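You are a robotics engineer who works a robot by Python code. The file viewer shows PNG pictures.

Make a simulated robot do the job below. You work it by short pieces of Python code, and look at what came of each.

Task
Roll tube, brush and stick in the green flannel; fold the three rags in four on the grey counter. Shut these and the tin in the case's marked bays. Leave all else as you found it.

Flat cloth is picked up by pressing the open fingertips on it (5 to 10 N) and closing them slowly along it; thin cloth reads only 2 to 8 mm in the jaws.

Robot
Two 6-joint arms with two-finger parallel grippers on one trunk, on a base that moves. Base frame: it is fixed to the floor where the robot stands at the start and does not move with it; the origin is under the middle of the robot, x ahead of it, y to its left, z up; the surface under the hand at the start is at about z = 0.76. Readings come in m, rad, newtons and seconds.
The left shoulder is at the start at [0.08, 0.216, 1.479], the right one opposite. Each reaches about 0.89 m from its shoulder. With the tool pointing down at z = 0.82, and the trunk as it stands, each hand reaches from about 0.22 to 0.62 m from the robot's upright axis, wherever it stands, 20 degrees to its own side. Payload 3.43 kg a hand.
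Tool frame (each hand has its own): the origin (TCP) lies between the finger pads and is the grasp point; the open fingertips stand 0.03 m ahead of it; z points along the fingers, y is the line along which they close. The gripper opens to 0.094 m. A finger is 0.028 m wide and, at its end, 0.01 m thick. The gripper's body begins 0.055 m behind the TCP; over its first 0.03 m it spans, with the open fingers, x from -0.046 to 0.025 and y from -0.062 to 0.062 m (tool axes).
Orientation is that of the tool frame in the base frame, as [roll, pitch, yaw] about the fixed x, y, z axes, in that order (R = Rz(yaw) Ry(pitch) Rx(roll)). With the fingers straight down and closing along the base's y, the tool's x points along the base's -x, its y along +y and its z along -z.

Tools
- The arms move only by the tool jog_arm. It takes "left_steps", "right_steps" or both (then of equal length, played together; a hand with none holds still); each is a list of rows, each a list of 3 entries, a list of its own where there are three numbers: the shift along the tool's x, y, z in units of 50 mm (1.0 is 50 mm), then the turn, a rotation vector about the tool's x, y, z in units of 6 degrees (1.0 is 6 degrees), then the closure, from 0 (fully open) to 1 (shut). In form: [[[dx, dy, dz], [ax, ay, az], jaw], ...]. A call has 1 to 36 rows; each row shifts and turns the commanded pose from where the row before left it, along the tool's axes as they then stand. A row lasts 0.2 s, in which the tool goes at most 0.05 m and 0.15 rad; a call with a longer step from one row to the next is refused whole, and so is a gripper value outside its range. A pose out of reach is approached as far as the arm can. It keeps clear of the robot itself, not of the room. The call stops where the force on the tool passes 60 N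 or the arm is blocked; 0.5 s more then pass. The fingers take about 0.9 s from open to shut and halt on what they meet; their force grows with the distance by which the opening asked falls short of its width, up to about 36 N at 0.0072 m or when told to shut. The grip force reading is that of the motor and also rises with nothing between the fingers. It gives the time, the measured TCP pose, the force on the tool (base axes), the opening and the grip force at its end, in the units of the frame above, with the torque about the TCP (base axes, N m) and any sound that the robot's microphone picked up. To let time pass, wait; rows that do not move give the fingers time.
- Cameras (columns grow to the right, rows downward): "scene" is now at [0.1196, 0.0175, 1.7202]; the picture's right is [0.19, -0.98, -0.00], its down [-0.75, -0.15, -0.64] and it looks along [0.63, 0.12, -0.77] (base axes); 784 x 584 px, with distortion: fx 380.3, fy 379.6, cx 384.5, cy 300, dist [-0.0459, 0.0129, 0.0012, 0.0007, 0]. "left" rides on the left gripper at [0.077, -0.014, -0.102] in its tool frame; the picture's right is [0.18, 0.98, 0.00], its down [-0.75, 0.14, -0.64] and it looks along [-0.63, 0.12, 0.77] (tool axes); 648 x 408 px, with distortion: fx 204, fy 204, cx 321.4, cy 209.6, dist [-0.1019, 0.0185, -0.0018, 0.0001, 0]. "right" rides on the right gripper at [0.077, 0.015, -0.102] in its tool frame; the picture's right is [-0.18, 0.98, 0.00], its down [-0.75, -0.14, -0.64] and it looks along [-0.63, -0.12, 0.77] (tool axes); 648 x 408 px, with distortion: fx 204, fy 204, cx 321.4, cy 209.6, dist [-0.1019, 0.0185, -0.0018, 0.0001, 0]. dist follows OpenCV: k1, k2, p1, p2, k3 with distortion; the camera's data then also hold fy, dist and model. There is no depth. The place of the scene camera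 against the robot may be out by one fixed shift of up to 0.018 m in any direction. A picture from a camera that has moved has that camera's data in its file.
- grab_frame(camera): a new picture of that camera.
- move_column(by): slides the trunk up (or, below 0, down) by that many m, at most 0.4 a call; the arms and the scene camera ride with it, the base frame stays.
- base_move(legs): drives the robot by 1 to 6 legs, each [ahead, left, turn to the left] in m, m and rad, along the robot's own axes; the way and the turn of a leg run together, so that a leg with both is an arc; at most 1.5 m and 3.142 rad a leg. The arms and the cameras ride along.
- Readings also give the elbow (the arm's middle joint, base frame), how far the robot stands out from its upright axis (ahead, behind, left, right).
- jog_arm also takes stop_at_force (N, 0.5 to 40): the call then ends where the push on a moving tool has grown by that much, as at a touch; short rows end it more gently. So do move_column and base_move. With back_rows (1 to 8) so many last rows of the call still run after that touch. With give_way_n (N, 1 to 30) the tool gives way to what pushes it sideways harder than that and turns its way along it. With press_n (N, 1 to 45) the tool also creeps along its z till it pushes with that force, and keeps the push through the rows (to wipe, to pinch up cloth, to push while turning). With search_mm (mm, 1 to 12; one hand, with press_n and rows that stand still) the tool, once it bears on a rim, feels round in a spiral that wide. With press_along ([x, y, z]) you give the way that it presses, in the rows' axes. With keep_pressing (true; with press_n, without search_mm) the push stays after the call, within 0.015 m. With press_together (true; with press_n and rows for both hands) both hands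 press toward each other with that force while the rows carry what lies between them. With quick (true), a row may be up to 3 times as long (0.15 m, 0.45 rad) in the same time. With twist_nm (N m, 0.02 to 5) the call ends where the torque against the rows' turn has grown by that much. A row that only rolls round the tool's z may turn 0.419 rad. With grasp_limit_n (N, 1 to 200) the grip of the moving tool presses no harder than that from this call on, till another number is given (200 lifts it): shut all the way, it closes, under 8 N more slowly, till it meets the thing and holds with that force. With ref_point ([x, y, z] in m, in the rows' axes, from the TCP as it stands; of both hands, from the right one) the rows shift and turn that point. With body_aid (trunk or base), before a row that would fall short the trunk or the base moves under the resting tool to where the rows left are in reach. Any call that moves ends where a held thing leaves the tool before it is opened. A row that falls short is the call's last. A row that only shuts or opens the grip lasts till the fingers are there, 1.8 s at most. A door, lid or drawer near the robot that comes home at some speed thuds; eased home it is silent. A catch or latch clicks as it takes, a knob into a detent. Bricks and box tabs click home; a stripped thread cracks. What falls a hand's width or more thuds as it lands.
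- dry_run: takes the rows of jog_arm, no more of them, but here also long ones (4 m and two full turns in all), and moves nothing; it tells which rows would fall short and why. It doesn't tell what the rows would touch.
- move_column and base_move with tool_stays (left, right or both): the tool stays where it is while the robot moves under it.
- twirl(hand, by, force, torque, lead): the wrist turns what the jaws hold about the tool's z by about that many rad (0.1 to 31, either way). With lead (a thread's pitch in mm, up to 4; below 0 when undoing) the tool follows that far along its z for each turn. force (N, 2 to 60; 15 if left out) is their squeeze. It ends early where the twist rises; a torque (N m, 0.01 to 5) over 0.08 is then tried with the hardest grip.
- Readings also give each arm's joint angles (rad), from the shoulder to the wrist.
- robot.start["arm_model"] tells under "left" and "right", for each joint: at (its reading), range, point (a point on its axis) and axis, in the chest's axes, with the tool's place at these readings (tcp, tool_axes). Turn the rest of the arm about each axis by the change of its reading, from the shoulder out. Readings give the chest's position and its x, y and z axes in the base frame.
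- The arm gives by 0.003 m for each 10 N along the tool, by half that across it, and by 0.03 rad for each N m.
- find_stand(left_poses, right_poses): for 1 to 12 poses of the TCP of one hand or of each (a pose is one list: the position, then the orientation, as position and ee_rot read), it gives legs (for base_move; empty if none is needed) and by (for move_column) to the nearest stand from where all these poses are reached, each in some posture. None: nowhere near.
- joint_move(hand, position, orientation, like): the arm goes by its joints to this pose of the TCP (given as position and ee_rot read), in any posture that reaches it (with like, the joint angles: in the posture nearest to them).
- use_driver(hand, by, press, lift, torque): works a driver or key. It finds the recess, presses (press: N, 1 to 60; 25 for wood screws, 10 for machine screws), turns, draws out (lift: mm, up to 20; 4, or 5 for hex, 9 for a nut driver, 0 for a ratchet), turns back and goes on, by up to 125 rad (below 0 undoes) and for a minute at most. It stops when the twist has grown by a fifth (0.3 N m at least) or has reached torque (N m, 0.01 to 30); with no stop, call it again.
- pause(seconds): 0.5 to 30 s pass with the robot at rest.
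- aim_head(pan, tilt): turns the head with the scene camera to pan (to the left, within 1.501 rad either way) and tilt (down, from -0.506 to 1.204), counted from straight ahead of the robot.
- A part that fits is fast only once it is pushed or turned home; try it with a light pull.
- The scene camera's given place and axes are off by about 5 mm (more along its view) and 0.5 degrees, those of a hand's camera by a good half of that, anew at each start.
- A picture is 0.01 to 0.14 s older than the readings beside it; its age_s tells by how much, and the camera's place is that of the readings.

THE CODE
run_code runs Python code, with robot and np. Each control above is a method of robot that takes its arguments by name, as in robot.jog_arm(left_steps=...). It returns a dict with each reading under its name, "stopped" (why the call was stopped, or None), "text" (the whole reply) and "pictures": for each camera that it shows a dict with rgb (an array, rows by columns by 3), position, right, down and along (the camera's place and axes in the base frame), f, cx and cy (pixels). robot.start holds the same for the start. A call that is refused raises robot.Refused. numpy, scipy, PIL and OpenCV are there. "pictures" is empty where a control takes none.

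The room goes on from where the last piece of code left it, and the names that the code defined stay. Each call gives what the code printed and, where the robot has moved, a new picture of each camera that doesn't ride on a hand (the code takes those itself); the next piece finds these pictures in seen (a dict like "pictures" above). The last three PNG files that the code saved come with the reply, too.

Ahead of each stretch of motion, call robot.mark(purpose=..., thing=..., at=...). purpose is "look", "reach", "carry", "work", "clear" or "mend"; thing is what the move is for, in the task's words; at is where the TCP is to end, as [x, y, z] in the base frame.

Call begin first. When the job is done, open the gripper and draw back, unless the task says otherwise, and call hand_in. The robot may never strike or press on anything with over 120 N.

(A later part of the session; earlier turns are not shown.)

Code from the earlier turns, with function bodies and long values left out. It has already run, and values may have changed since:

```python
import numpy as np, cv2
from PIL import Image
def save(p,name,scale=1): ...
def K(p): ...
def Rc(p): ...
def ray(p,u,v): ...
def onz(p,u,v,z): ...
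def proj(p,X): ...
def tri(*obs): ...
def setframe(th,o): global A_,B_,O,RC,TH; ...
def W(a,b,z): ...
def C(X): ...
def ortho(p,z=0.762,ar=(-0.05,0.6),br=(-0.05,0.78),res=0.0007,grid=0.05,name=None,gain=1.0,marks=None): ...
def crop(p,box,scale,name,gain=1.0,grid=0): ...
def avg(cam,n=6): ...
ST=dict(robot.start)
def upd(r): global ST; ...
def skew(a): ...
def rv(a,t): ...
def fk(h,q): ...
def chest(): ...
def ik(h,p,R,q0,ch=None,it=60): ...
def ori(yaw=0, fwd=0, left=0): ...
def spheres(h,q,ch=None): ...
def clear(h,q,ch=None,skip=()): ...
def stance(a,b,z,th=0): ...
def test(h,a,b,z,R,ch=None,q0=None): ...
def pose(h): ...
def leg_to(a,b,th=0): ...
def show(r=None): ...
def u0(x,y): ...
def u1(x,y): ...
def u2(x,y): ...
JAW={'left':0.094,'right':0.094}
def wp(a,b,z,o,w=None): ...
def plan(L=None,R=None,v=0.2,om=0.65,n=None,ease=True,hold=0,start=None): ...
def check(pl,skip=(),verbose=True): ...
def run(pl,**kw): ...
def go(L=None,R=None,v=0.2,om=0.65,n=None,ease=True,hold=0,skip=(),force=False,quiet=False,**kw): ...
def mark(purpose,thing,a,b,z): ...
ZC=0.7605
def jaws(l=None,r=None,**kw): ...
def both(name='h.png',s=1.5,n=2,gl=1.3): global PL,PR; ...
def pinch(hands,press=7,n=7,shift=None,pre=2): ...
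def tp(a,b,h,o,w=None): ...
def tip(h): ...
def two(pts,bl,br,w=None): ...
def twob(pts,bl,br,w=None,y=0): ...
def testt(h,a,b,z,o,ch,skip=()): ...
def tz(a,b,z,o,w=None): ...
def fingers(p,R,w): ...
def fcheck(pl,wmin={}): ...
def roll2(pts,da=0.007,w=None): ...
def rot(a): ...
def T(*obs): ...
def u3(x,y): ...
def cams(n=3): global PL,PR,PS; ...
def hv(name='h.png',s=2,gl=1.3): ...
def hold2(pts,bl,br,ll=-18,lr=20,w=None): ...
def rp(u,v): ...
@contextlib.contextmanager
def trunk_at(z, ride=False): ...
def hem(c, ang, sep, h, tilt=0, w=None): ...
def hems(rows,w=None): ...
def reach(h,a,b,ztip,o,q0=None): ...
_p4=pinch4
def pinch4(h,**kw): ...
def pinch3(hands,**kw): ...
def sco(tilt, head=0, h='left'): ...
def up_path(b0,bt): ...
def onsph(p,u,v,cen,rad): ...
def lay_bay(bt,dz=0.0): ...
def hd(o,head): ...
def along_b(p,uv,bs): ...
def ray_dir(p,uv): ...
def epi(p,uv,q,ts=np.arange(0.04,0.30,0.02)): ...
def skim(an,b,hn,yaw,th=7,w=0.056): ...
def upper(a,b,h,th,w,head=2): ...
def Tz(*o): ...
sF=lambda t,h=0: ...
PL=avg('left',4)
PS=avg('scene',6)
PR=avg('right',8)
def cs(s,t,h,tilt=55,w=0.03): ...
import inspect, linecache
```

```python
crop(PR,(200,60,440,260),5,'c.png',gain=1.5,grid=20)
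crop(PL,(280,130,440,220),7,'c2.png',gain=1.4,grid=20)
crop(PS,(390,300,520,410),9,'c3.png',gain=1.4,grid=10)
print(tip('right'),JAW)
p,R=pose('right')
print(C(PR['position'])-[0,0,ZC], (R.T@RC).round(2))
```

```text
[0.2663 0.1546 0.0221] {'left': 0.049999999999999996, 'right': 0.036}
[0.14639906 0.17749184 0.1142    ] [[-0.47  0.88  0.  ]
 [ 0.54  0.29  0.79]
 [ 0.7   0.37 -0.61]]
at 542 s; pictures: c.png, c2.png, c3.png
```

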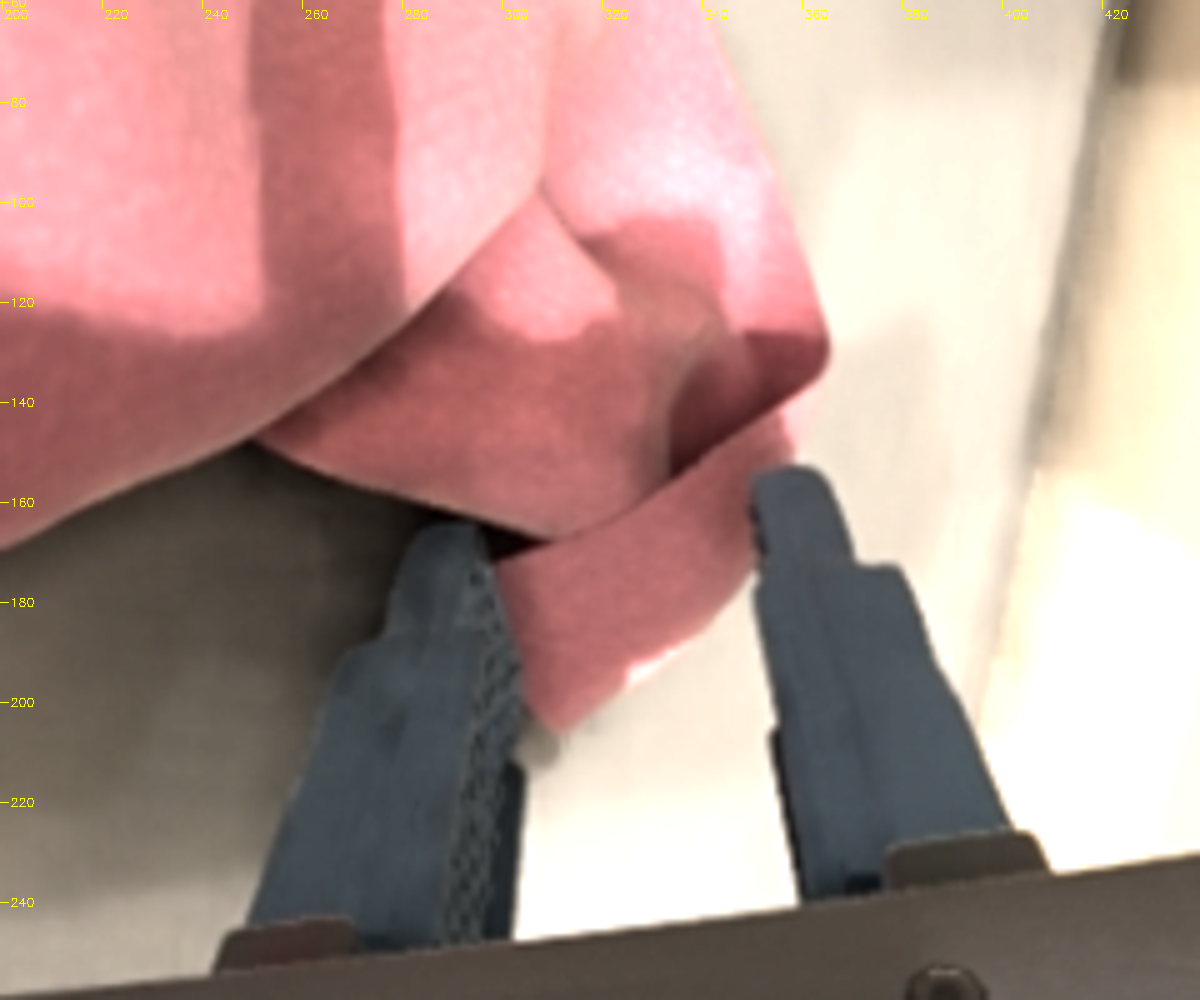

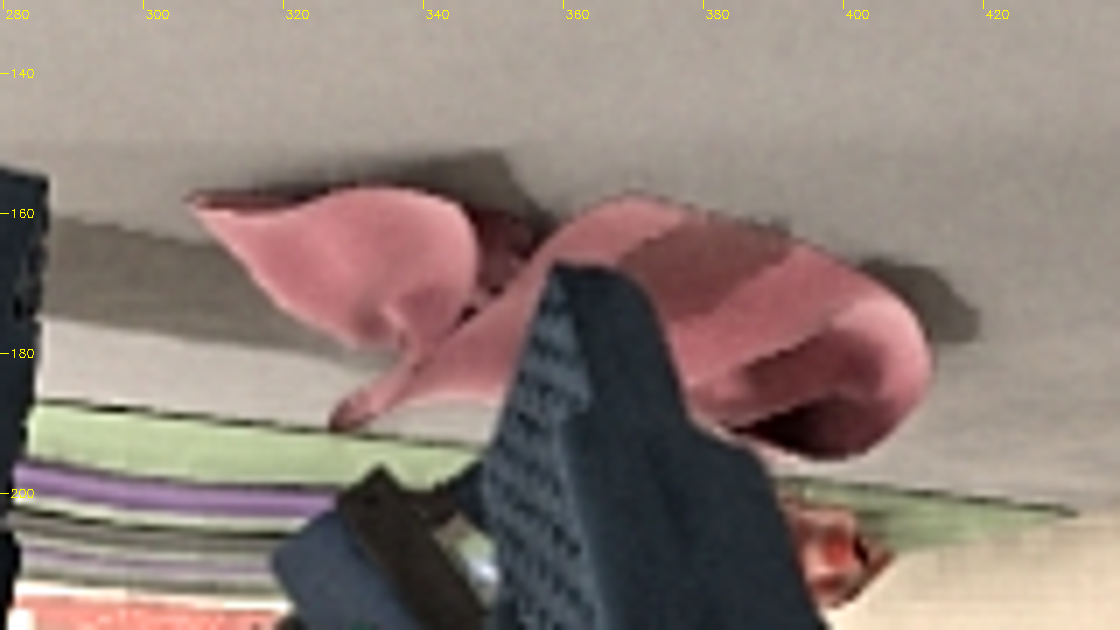

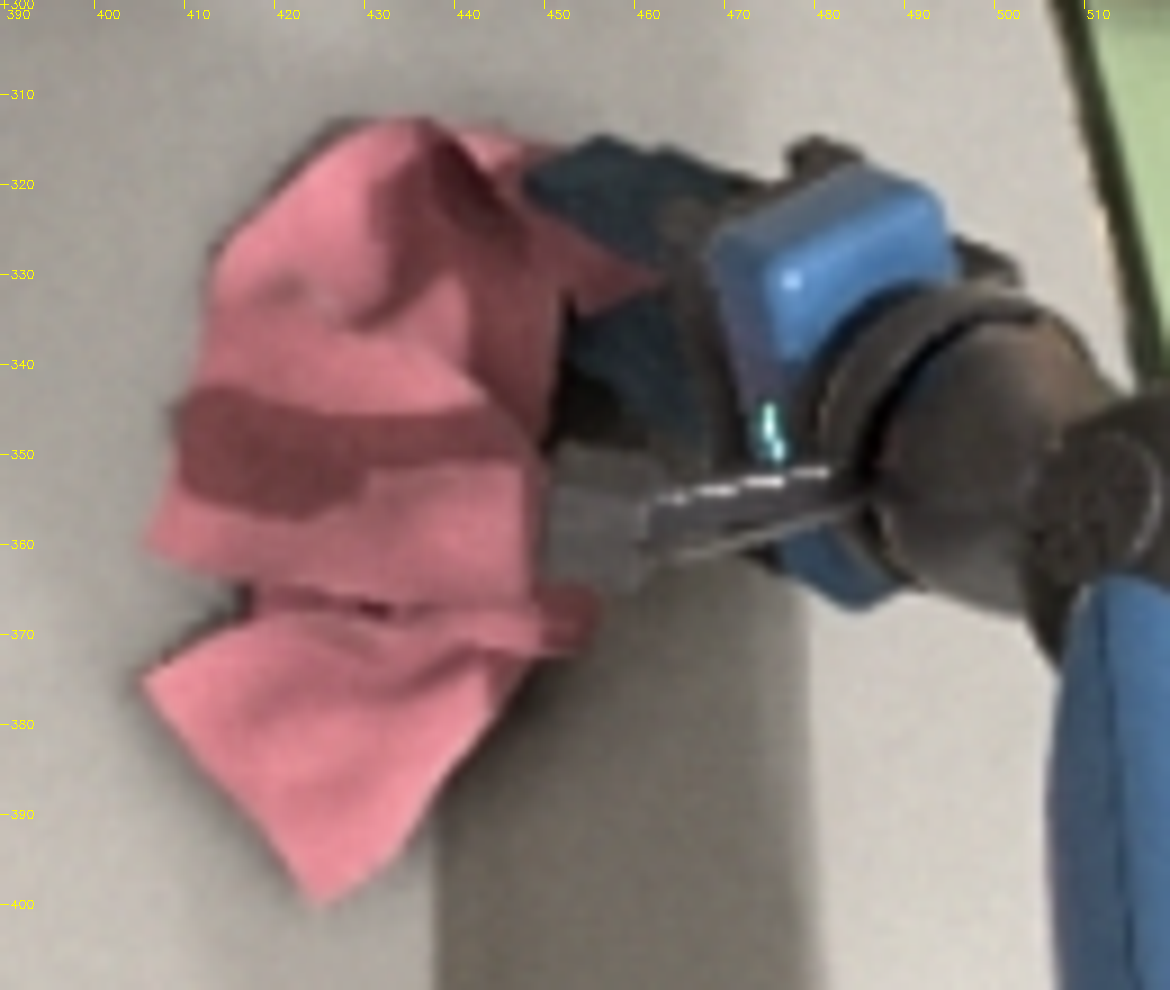

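```python
print(T((PR,311,206),(PS,463,330.5)))
epi(PR,(311,206),[PS],np.arange(0,0.04,0.005))
epi(PR,(299,172),[PS],np.arange(0,0.04,0.005))
epi(PR,(310,167),[PS],np.arange(0,0.04,0.005))
epi(PR,(365,130),[PS],np.arange(0,0.06,0.01))
epi(PR,(82,158),[PS,PL],np.arange(0,0.06,0.01))
epi(PR,(190,172),[PS,PL],np.arange(0,0.06,0.01))
```

```text
(array([0.252, 0.133, 0.027]), [0.0021, 0.0021])
0.0 [0.285 0.122 0.   ] [array([463., 324.])]
0.005 [0.279 0.125 0.005] [array([463., 325.])]
0.01 [0.273 0.127 0.01 ] [array([462., 326.])]
0.015 [0.267 0.13  0.015] [array([462., 327.])]
0.02 [0.261 0.132 0.02 ] [array([462., 328.])]
0.025 [0.255 0.135 0.025] [array([461., 330.])]
0.03 [0.249 0.137 0.03 ] [array([461., 331.])]
0.035 [0.243 0.139 0.035] [array([461., 332.])]
0.0 [0.265 0.154 0.   ] [array([451., 331.])]
0.005 [0.26  0.155 0.005] [array([451., 332.])]
0.01 [0.255 0.156 0.01 ] [array([451., 333.])]
0.015 [0.25  0.157 0.015] [array([451., 334.])]
0.02 [0.244 0.158 0.02 ] [array([452., 334.])]
0.025 [0.239 0.159 0.025] [array([452., 335.])]
0.03 [0.234 0.16  0.03 ] [array([452., 336.])]
0.035 [0.229 0.161 0.035] [array([452., 337.])]
0.0 [0.278 0.158 0.   ] [array([449., 327.])]
0.005 [0.272 0.159 0.005] [array([449., 328.])]
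0.01 [0.266 0.16  0.01 ] [array([449., 329.])]
0.015 [0.261 0.161 0.015] [array([450., 330.])]
0.02 [0.255 0.162 0.02 ] [array([450., 331.])]
0.025 [0.249 0.162 0.025] [array([450., 332.])]
0.03 [0.243 0.163 0.03 ] [array([450., 333.])]
0.035 [0.238 0.164 0.035] [array([450., 334.])]
0.0 [0.364 0.2   0.   ] [array([430., 298.])]
0.01 [0.345 0.198 0.01 ] [array([432., 302.])]
0.02 [0.326 0.196 0.02 ] [array([433., 306.])]
0.03 [0.307 0.194 0.03 ] [array([435., 310.])]
0.04 [0.288 0.192 0.04 ] [array([437., 314.])]
0.05 [0.269 0.19  0.05 ] [array([439., 319.])]
0.0 [0.145 0.164 0.   ] [array([452., 377.]), array([328., 174.])]
0.01 [0.145 0.165 0.01 ] [array([452., 375.]), array([328., 178.])]
0.02 [0.146 0.166 0.02 ] [array([452., 373.]), array([328., 183.])]
0.03 [0.146 0.168 0.03 ] [array([452., 371.]), array([328., 188.])]
0.04 [0.146 0.169 0.04 ] [array([453., 369.]), array([328., 192.])]
0.05 [0.146 0.17  0.05 ] [array([453., 367.]), array([327., 197.])]
0.0 [0.185 0.157 0.   ] [array([453., 361.]), array([346., 177.])]
0.01 [0.181 0.159 0.01 ] [array([453., 360.]), array([344., 181.])]
0.02 [0.178 0.161 0.02 ] [array([453., 360.]), array([343., 185.])]
0.03 [0.175 0.162 0.03 ] [array([453., 359.]), array([341., 190.])]
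0.04 [0.171 0.164 0.04 ] [array([454., 358.]), array([339., 194.])]
0.05 [0.168 0.166 0.05 ] [array([454., 358.]), array([338., 199.])]
at 542 s; pictures: none, as the robot has not moved
```

```python
def overlay(p,box,s,name,h='right',gain=1.5,extra=None):
    im=crop(p,box,s,None,gain).copy()
    P,R=pose(h); w=ST[h+'_gripper_width']/2
    f=lambda X: tuple(((proj(p,P+R@np.array(X))[0]-box[:2]+0.5)*s).round().astype(int))
    for sg,col in((-1,(0,255,0)),(1,(255,255,0))):
        q=[(-.014,sg*w,-.03),(-.014,sg*w,.03),(.014,sg*w,.03),(.014,sg*w,-.03)]
        for i in range(3): cv2.line(im,f(q[i]),f(q[i+1]),col,1)
        for z in (0.0,0.01,0.02): cv2.line(im,f((-.014,sg*w,z)),f((.014,sg*w,z)),col,1)
    if extra is not None:
        for X in extra: cv2.circle(im,f(X),4,(0,255,255),1)
    Image.fromarray(im).save(name)
PR=avg('right',10);PS=avg('scene',10)
overlay(PS,(430,300,490,360),16,'c3.png',gain=2.2)
overlay(PR,(270,130,380,240),9,'c.png',gain=1.6)
crop(PS,(430,300,490,360),16,'c2.png',gain=2.5)
```

```text
at 542 s; pictures: c3.png, c.png, c2.png
```

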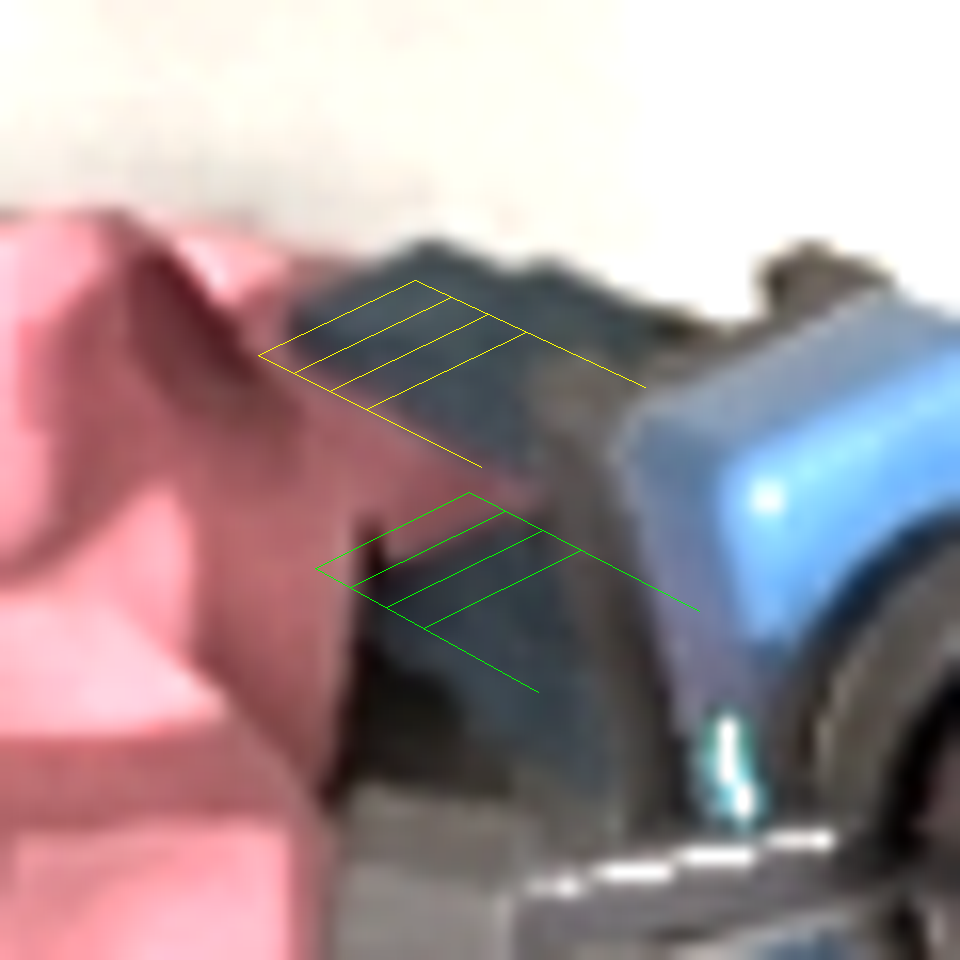

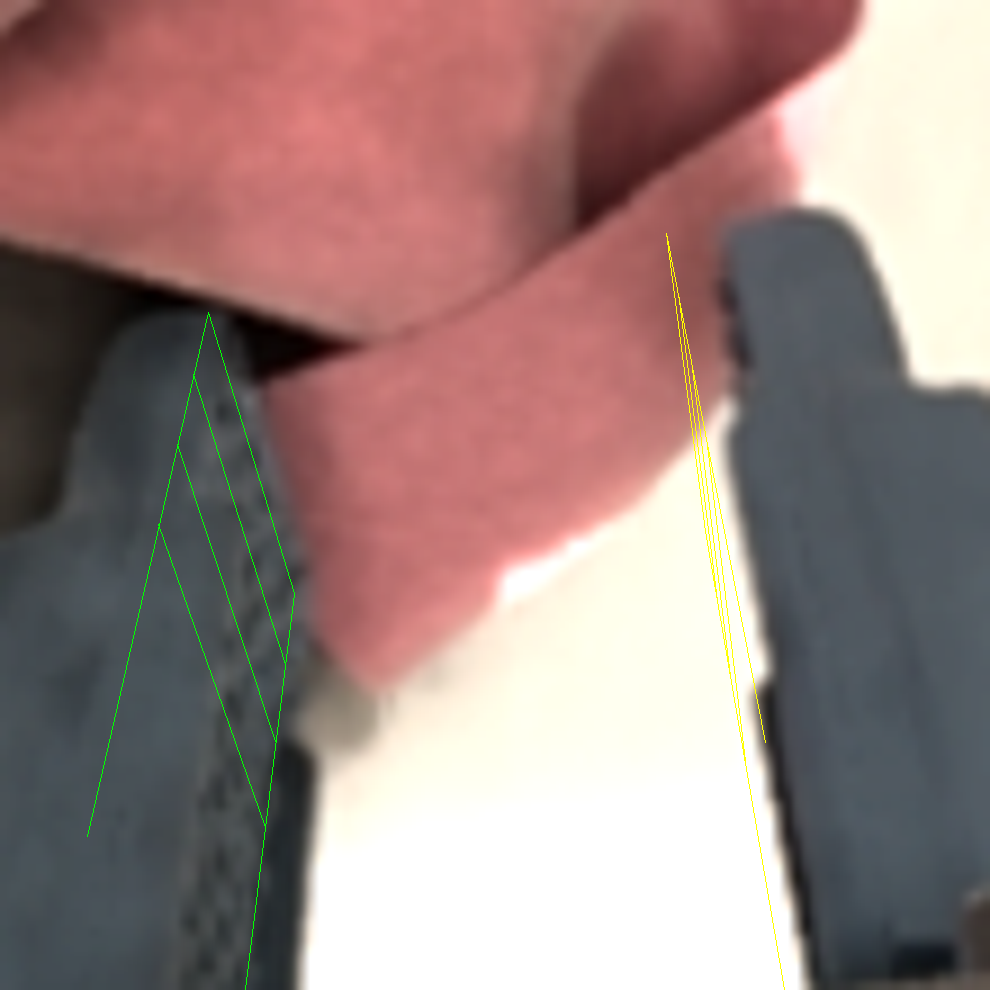

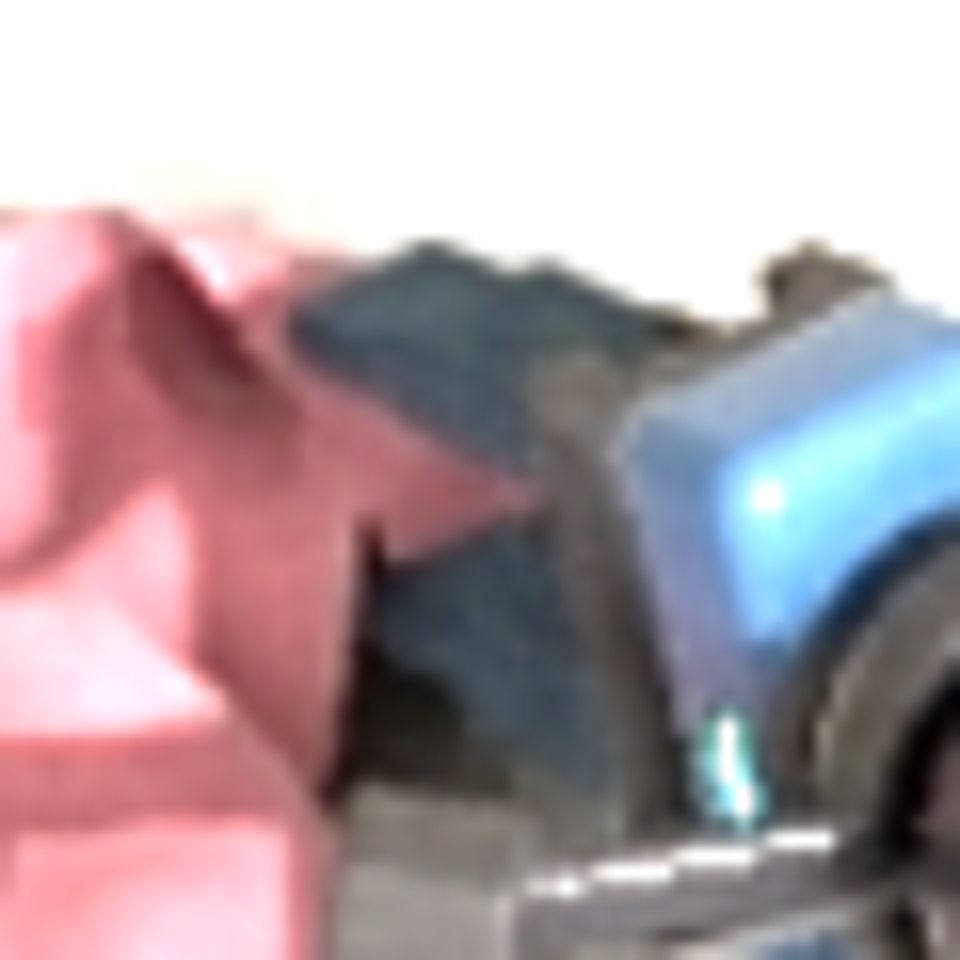

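```python
crop(PR,(0,0,260,200),5,'c.png',gain=1.3,grid=20)
crop(PR,(50,100,150,180),12,'c2.png',gain=1.8,grid=10)
```

```text
at 542 s; pictures: c.png, c2.png
```

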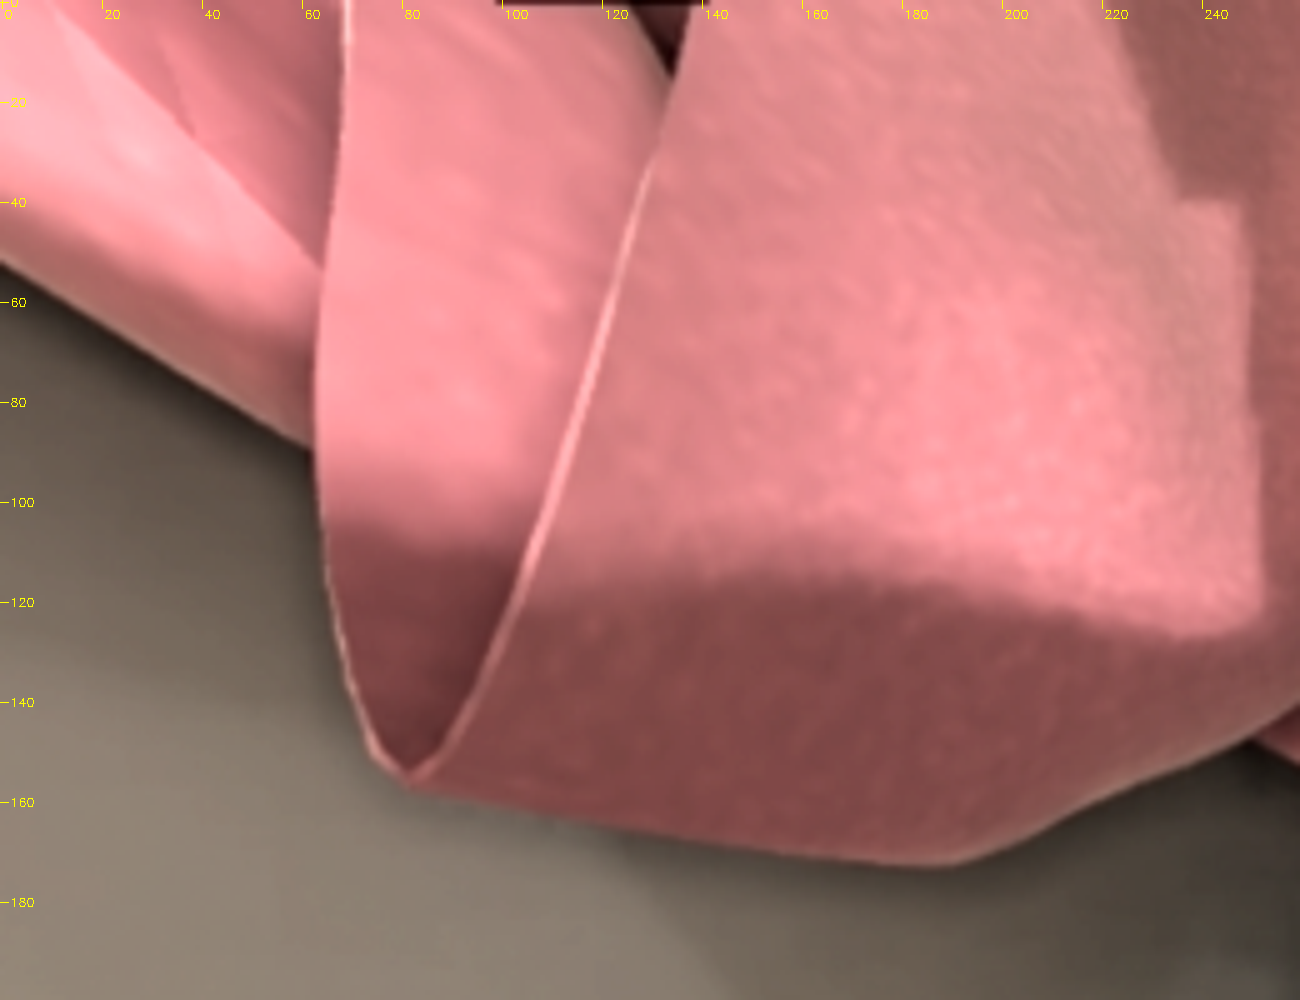

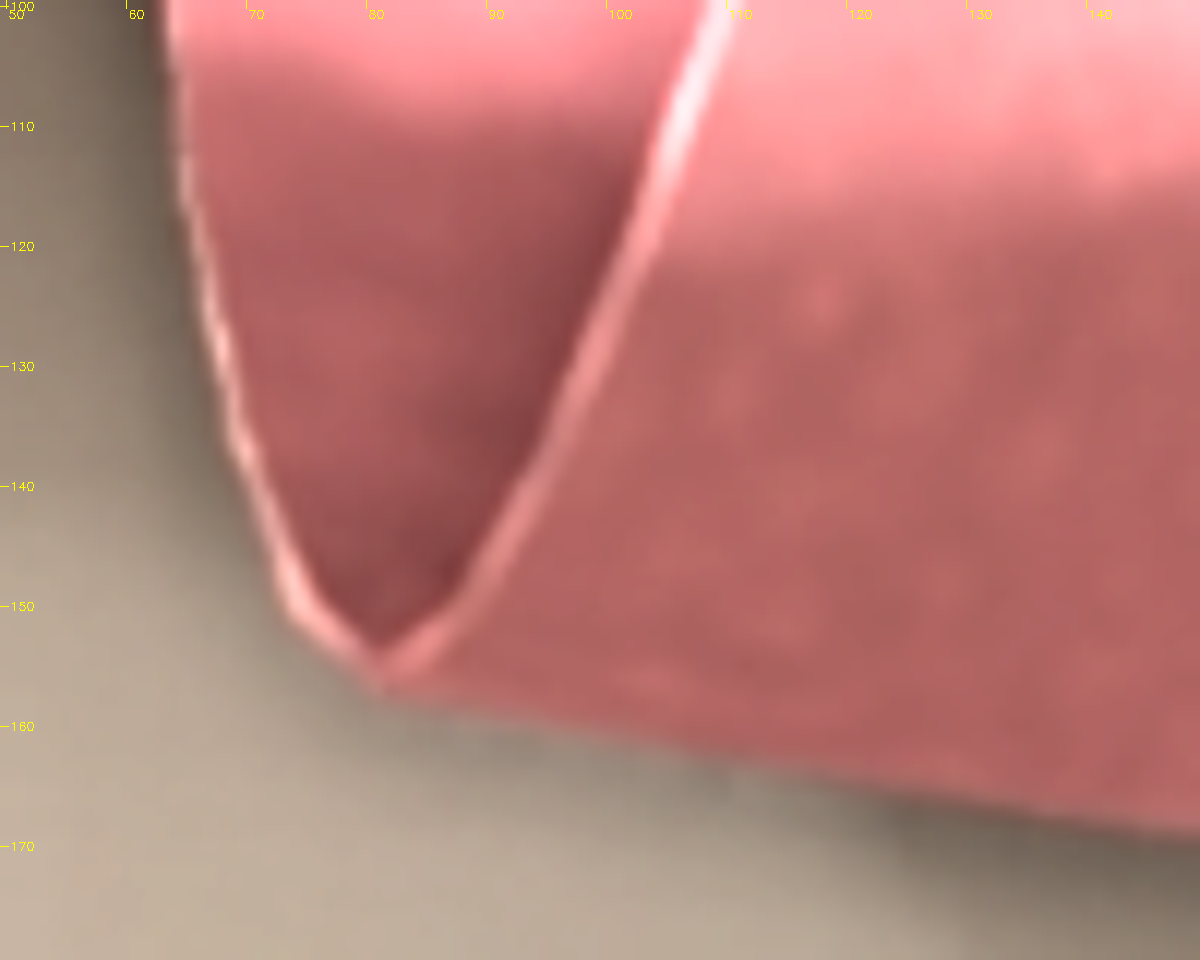

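```python
o=sco(52,42,'left')
mark('reach','pink rag',0.141,0.164,ZC+0.04)
go(R=[tp(0.243,0.135,0.05,sco(52,30)),tp(0.185,0.118,0.062,sco(52,36),0.032),tp(0.128,0.138,0.056,o,0.03),tp(0.138,0.160,0.042,o,0.03)],v=0.14)
cams(4)
overlay(PR,(200,60,440,260),5,'c.png',gain=1.4)
crop(PL,(280,130,440,220),7,'c2.png',gain=1.4,grid=20)
crop(PS,(390,300,520,410),9,'c3.png',gain=1.4,grid=10)
```

```text
right rows 8 ikerr 0.0000@3 clear (0.03, 'body-counter', 0) dq 0.09 qend [ 0.26 -0.28  1.9   0.8  -1.16  0.43]
arm-arm (0.248, 'body', 'cam', 0)
t=543.6 stopped=None
 left C=[0.0879 0.431  0.8676] w=0.0486 gf=0.1 F=[-2.   0.8  2. ]
 right C=[0.12   0.1444 0.8208] w=0.0304 gf=0.0 F=[-0.7  0.4 -1.2]
 chest [-0.327  0.316  1.325]
 right joints allow a turn about the tool's z of: [2.443, -3.316]
at 544 s; pictures: scene, c.png, c2.png, c3.png
```

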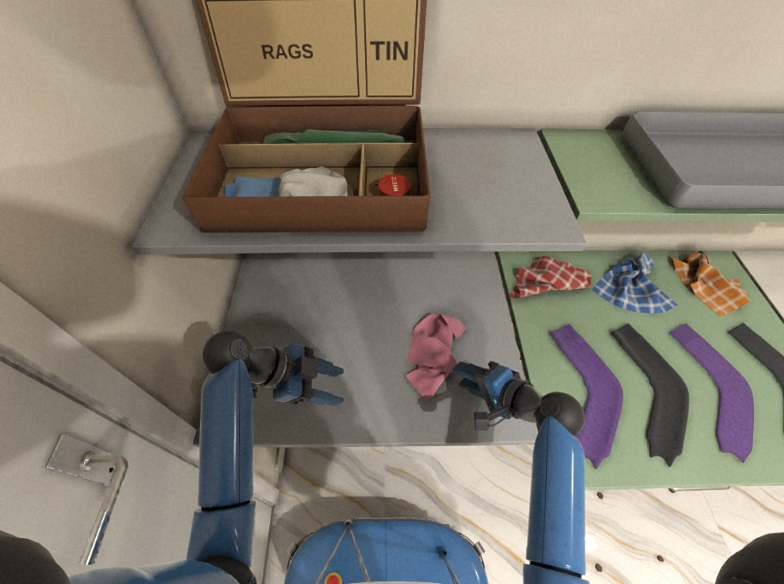

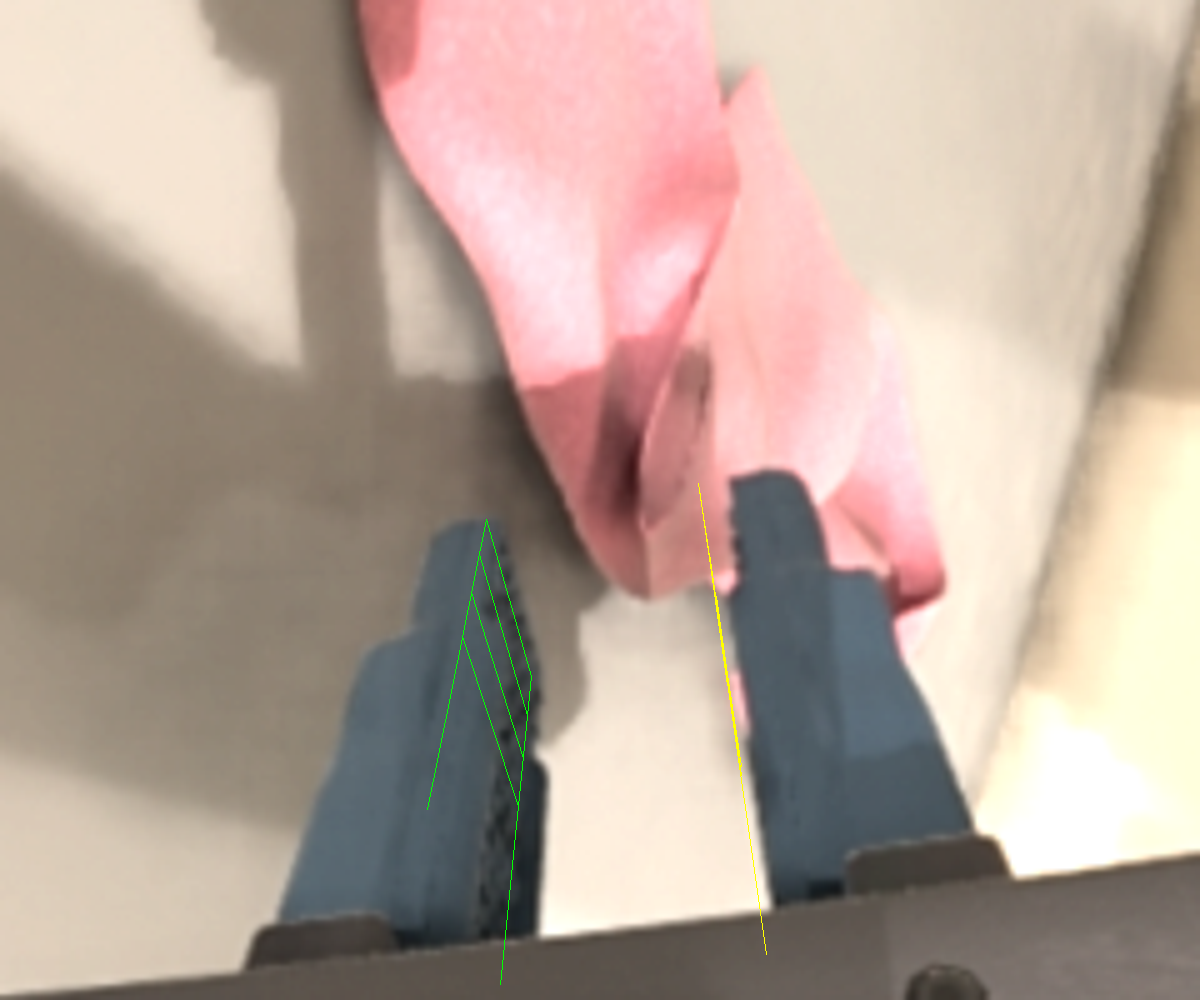

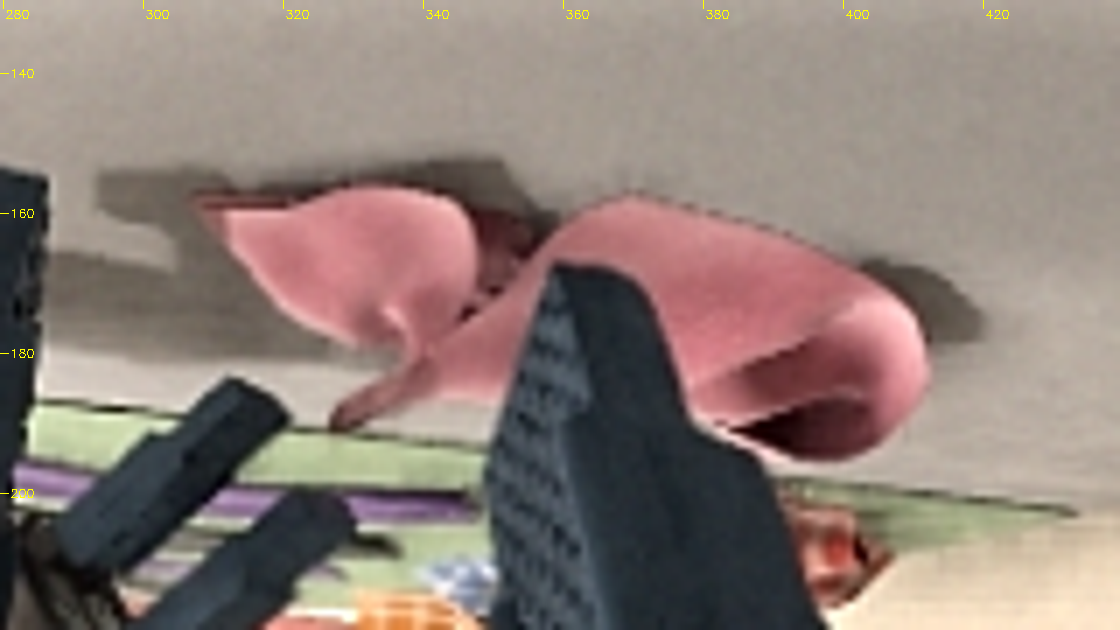

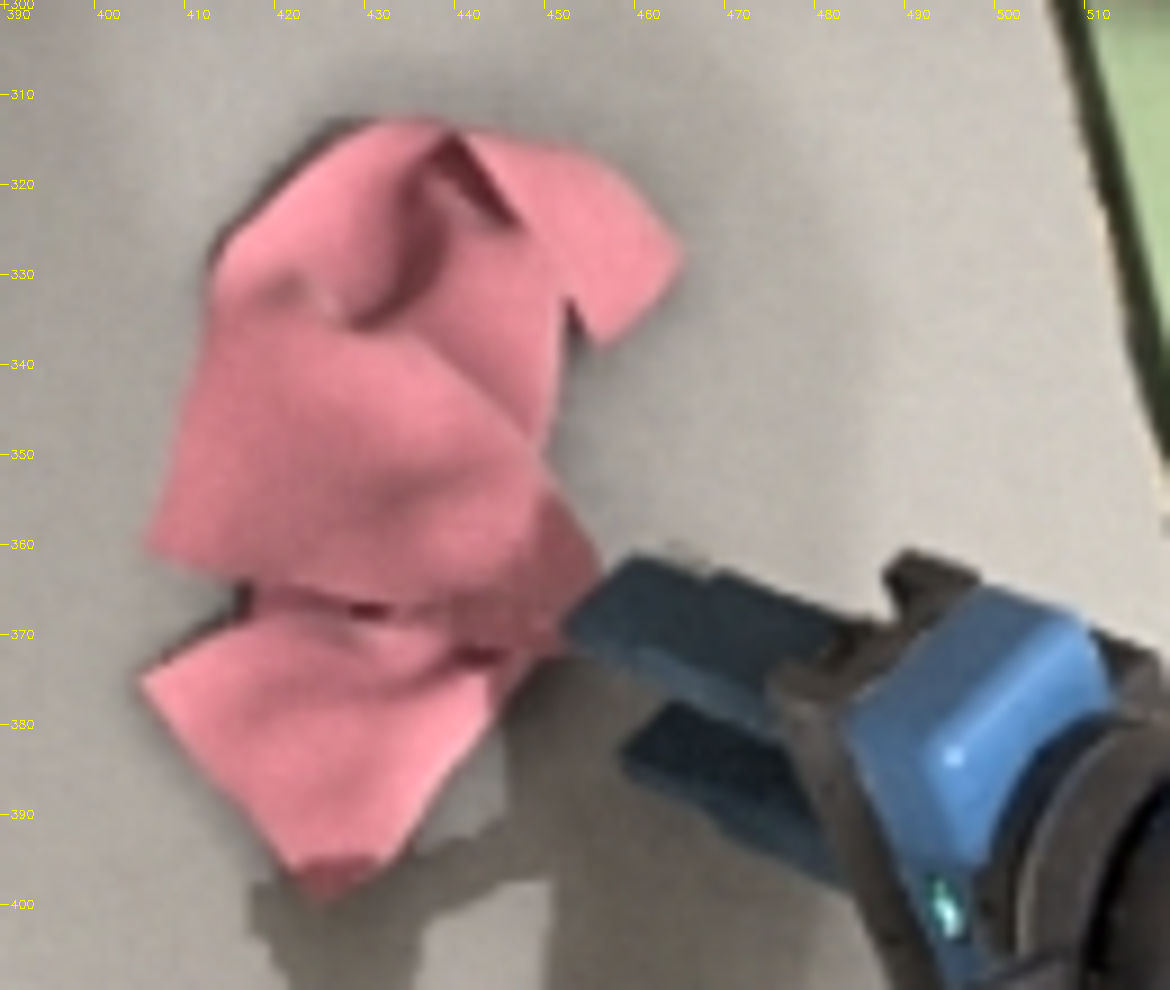

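```python
mark('reach','pink rag',0.142,0.164,ZC+0.041)
go(R=[tp(0.1585,0.1785,0.0232,o,0.029)],v=0.08,quiet=True)
jaws(r=0.0); JAW['right']=0.0; show()
cams(3)
crop(PR,(200,60,440,260),5,'c.png',gain=1.4)
crop(PL,(280,130,440,220),7,'c2.png',gain=1.4,grid=20)
```

```text
t=545.7 stopped=None
 left C=[0.0877 0.431  0.8676] w=0.0486 gf=0.1 F=[-2.   0.8  1.9]
 right C=[0.1404 0.163  0.8023] w=0.0022 gf=36.1 F=[-2.4 -0.2 -5.1]
 chest [-0.328  0.316  1.325]
 right joints allow a turn about the tool's z of: [2.443, -3.316]
at 546 s; pictures: scene, c.png, c2.png
```

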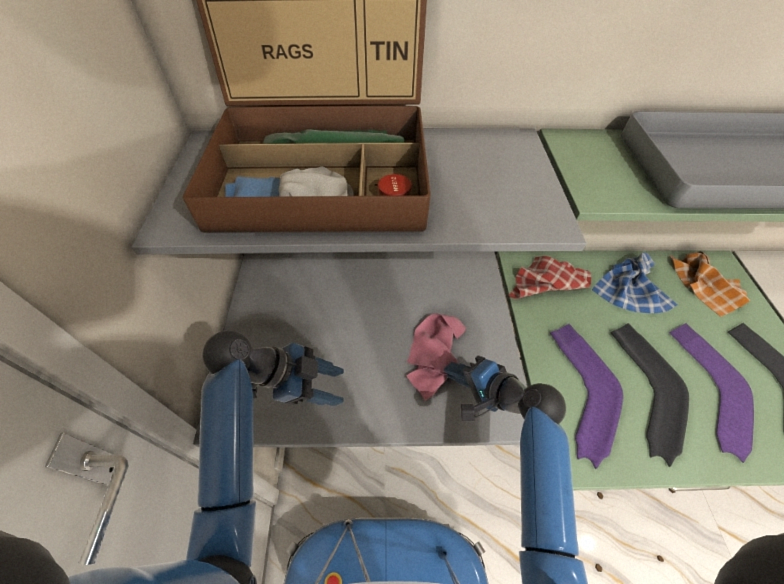

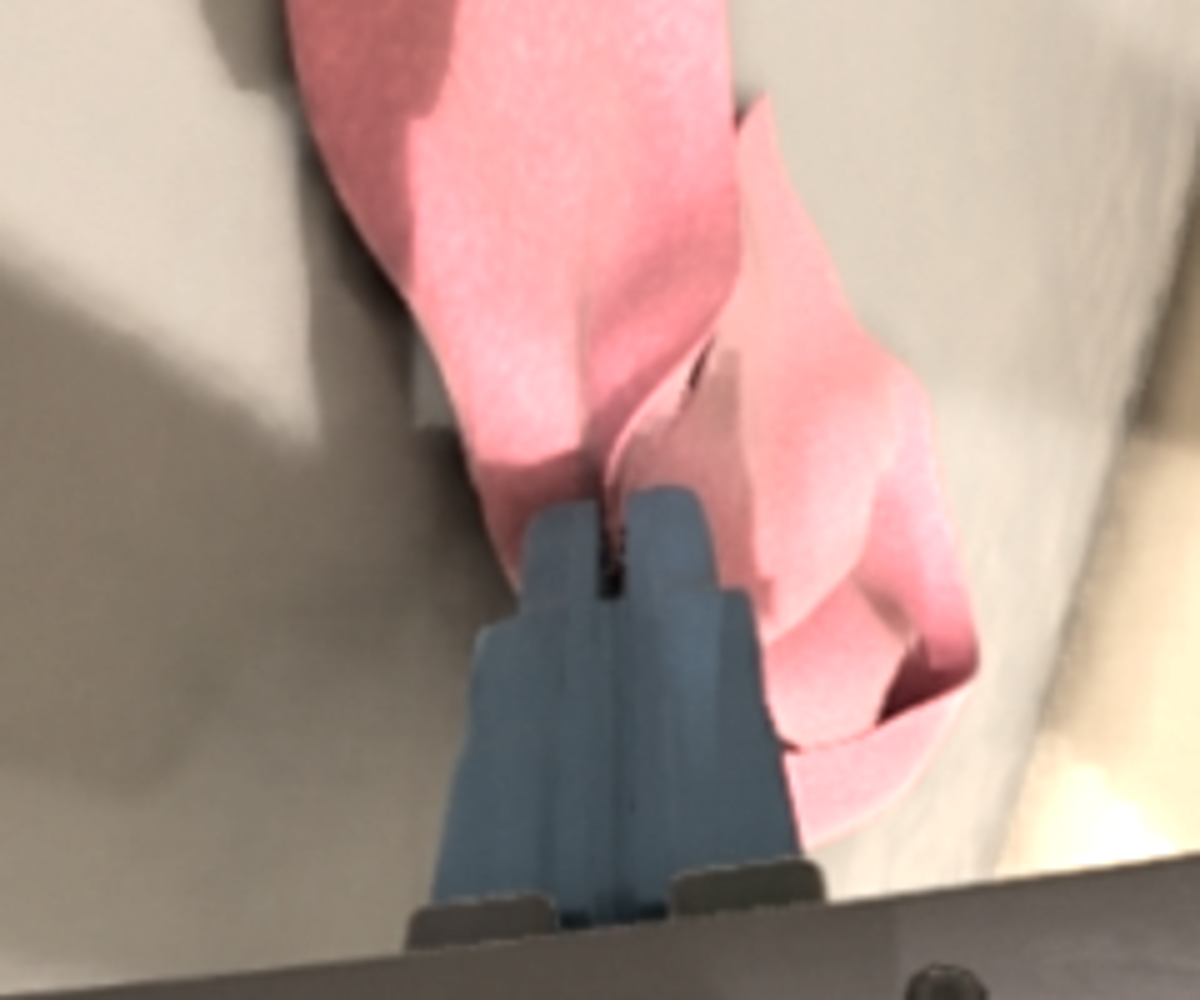

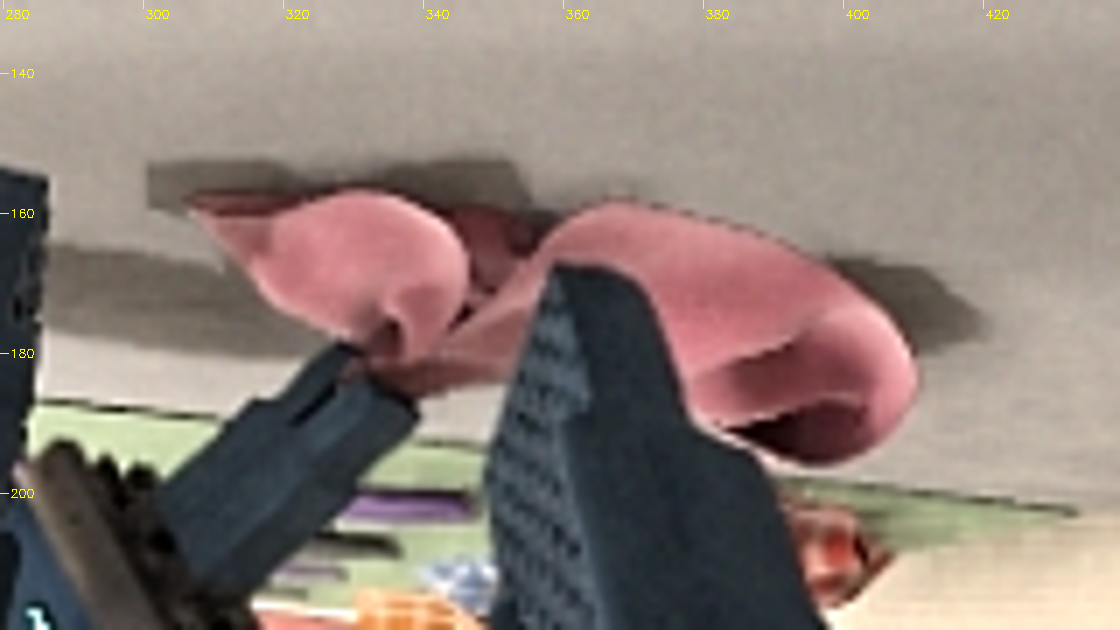

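```python
mark('carry','pink rag',0.10,0.235,ZC+0.34)
pl=plan(R=[tp(0.145,0.20,0.075,sco(40,26)),tp(0.115,0.235,0.135,sco(24,5))],v=0.18)
print(check(pl))
run(pl)
r=upd(robot.move_column(by=1.503-ST['chest position'][2],tool_stays='left')); show()
cams(3)
hv('h.png',2)
crop(PS,(300,250,560,480),4.5,'c3.png',gain=1.4,grid=20)
print(tip('left'),tip('right'))
```

```text
right rows 8 ikerr 0.0001@2 clear (0.032, 'body-counter', 0) dq 0.28 qend [-0.44 -0.07  2.24 -0.14 -1.77  1.87]
arm-arm (0.128, 'body', 'cam', 8)
True
t=550.8 stopped=None
 left C=[0.088  0.4307 0.8668] w=0.0486 gf=0.0 F=[0.1 2.4 1.2]
 right C=[0.1029 0.234  1.0999] w=0.0022 gf=35.8 F=[-0.2 -0.1 -2.8]
 chest [-0.327  0.317  1.503]
[0.0902 0.4108 0.084 ] [0.1152 0.2351 0.312 ]
at 551 s; pictures: scene, h.png, c3.png
```

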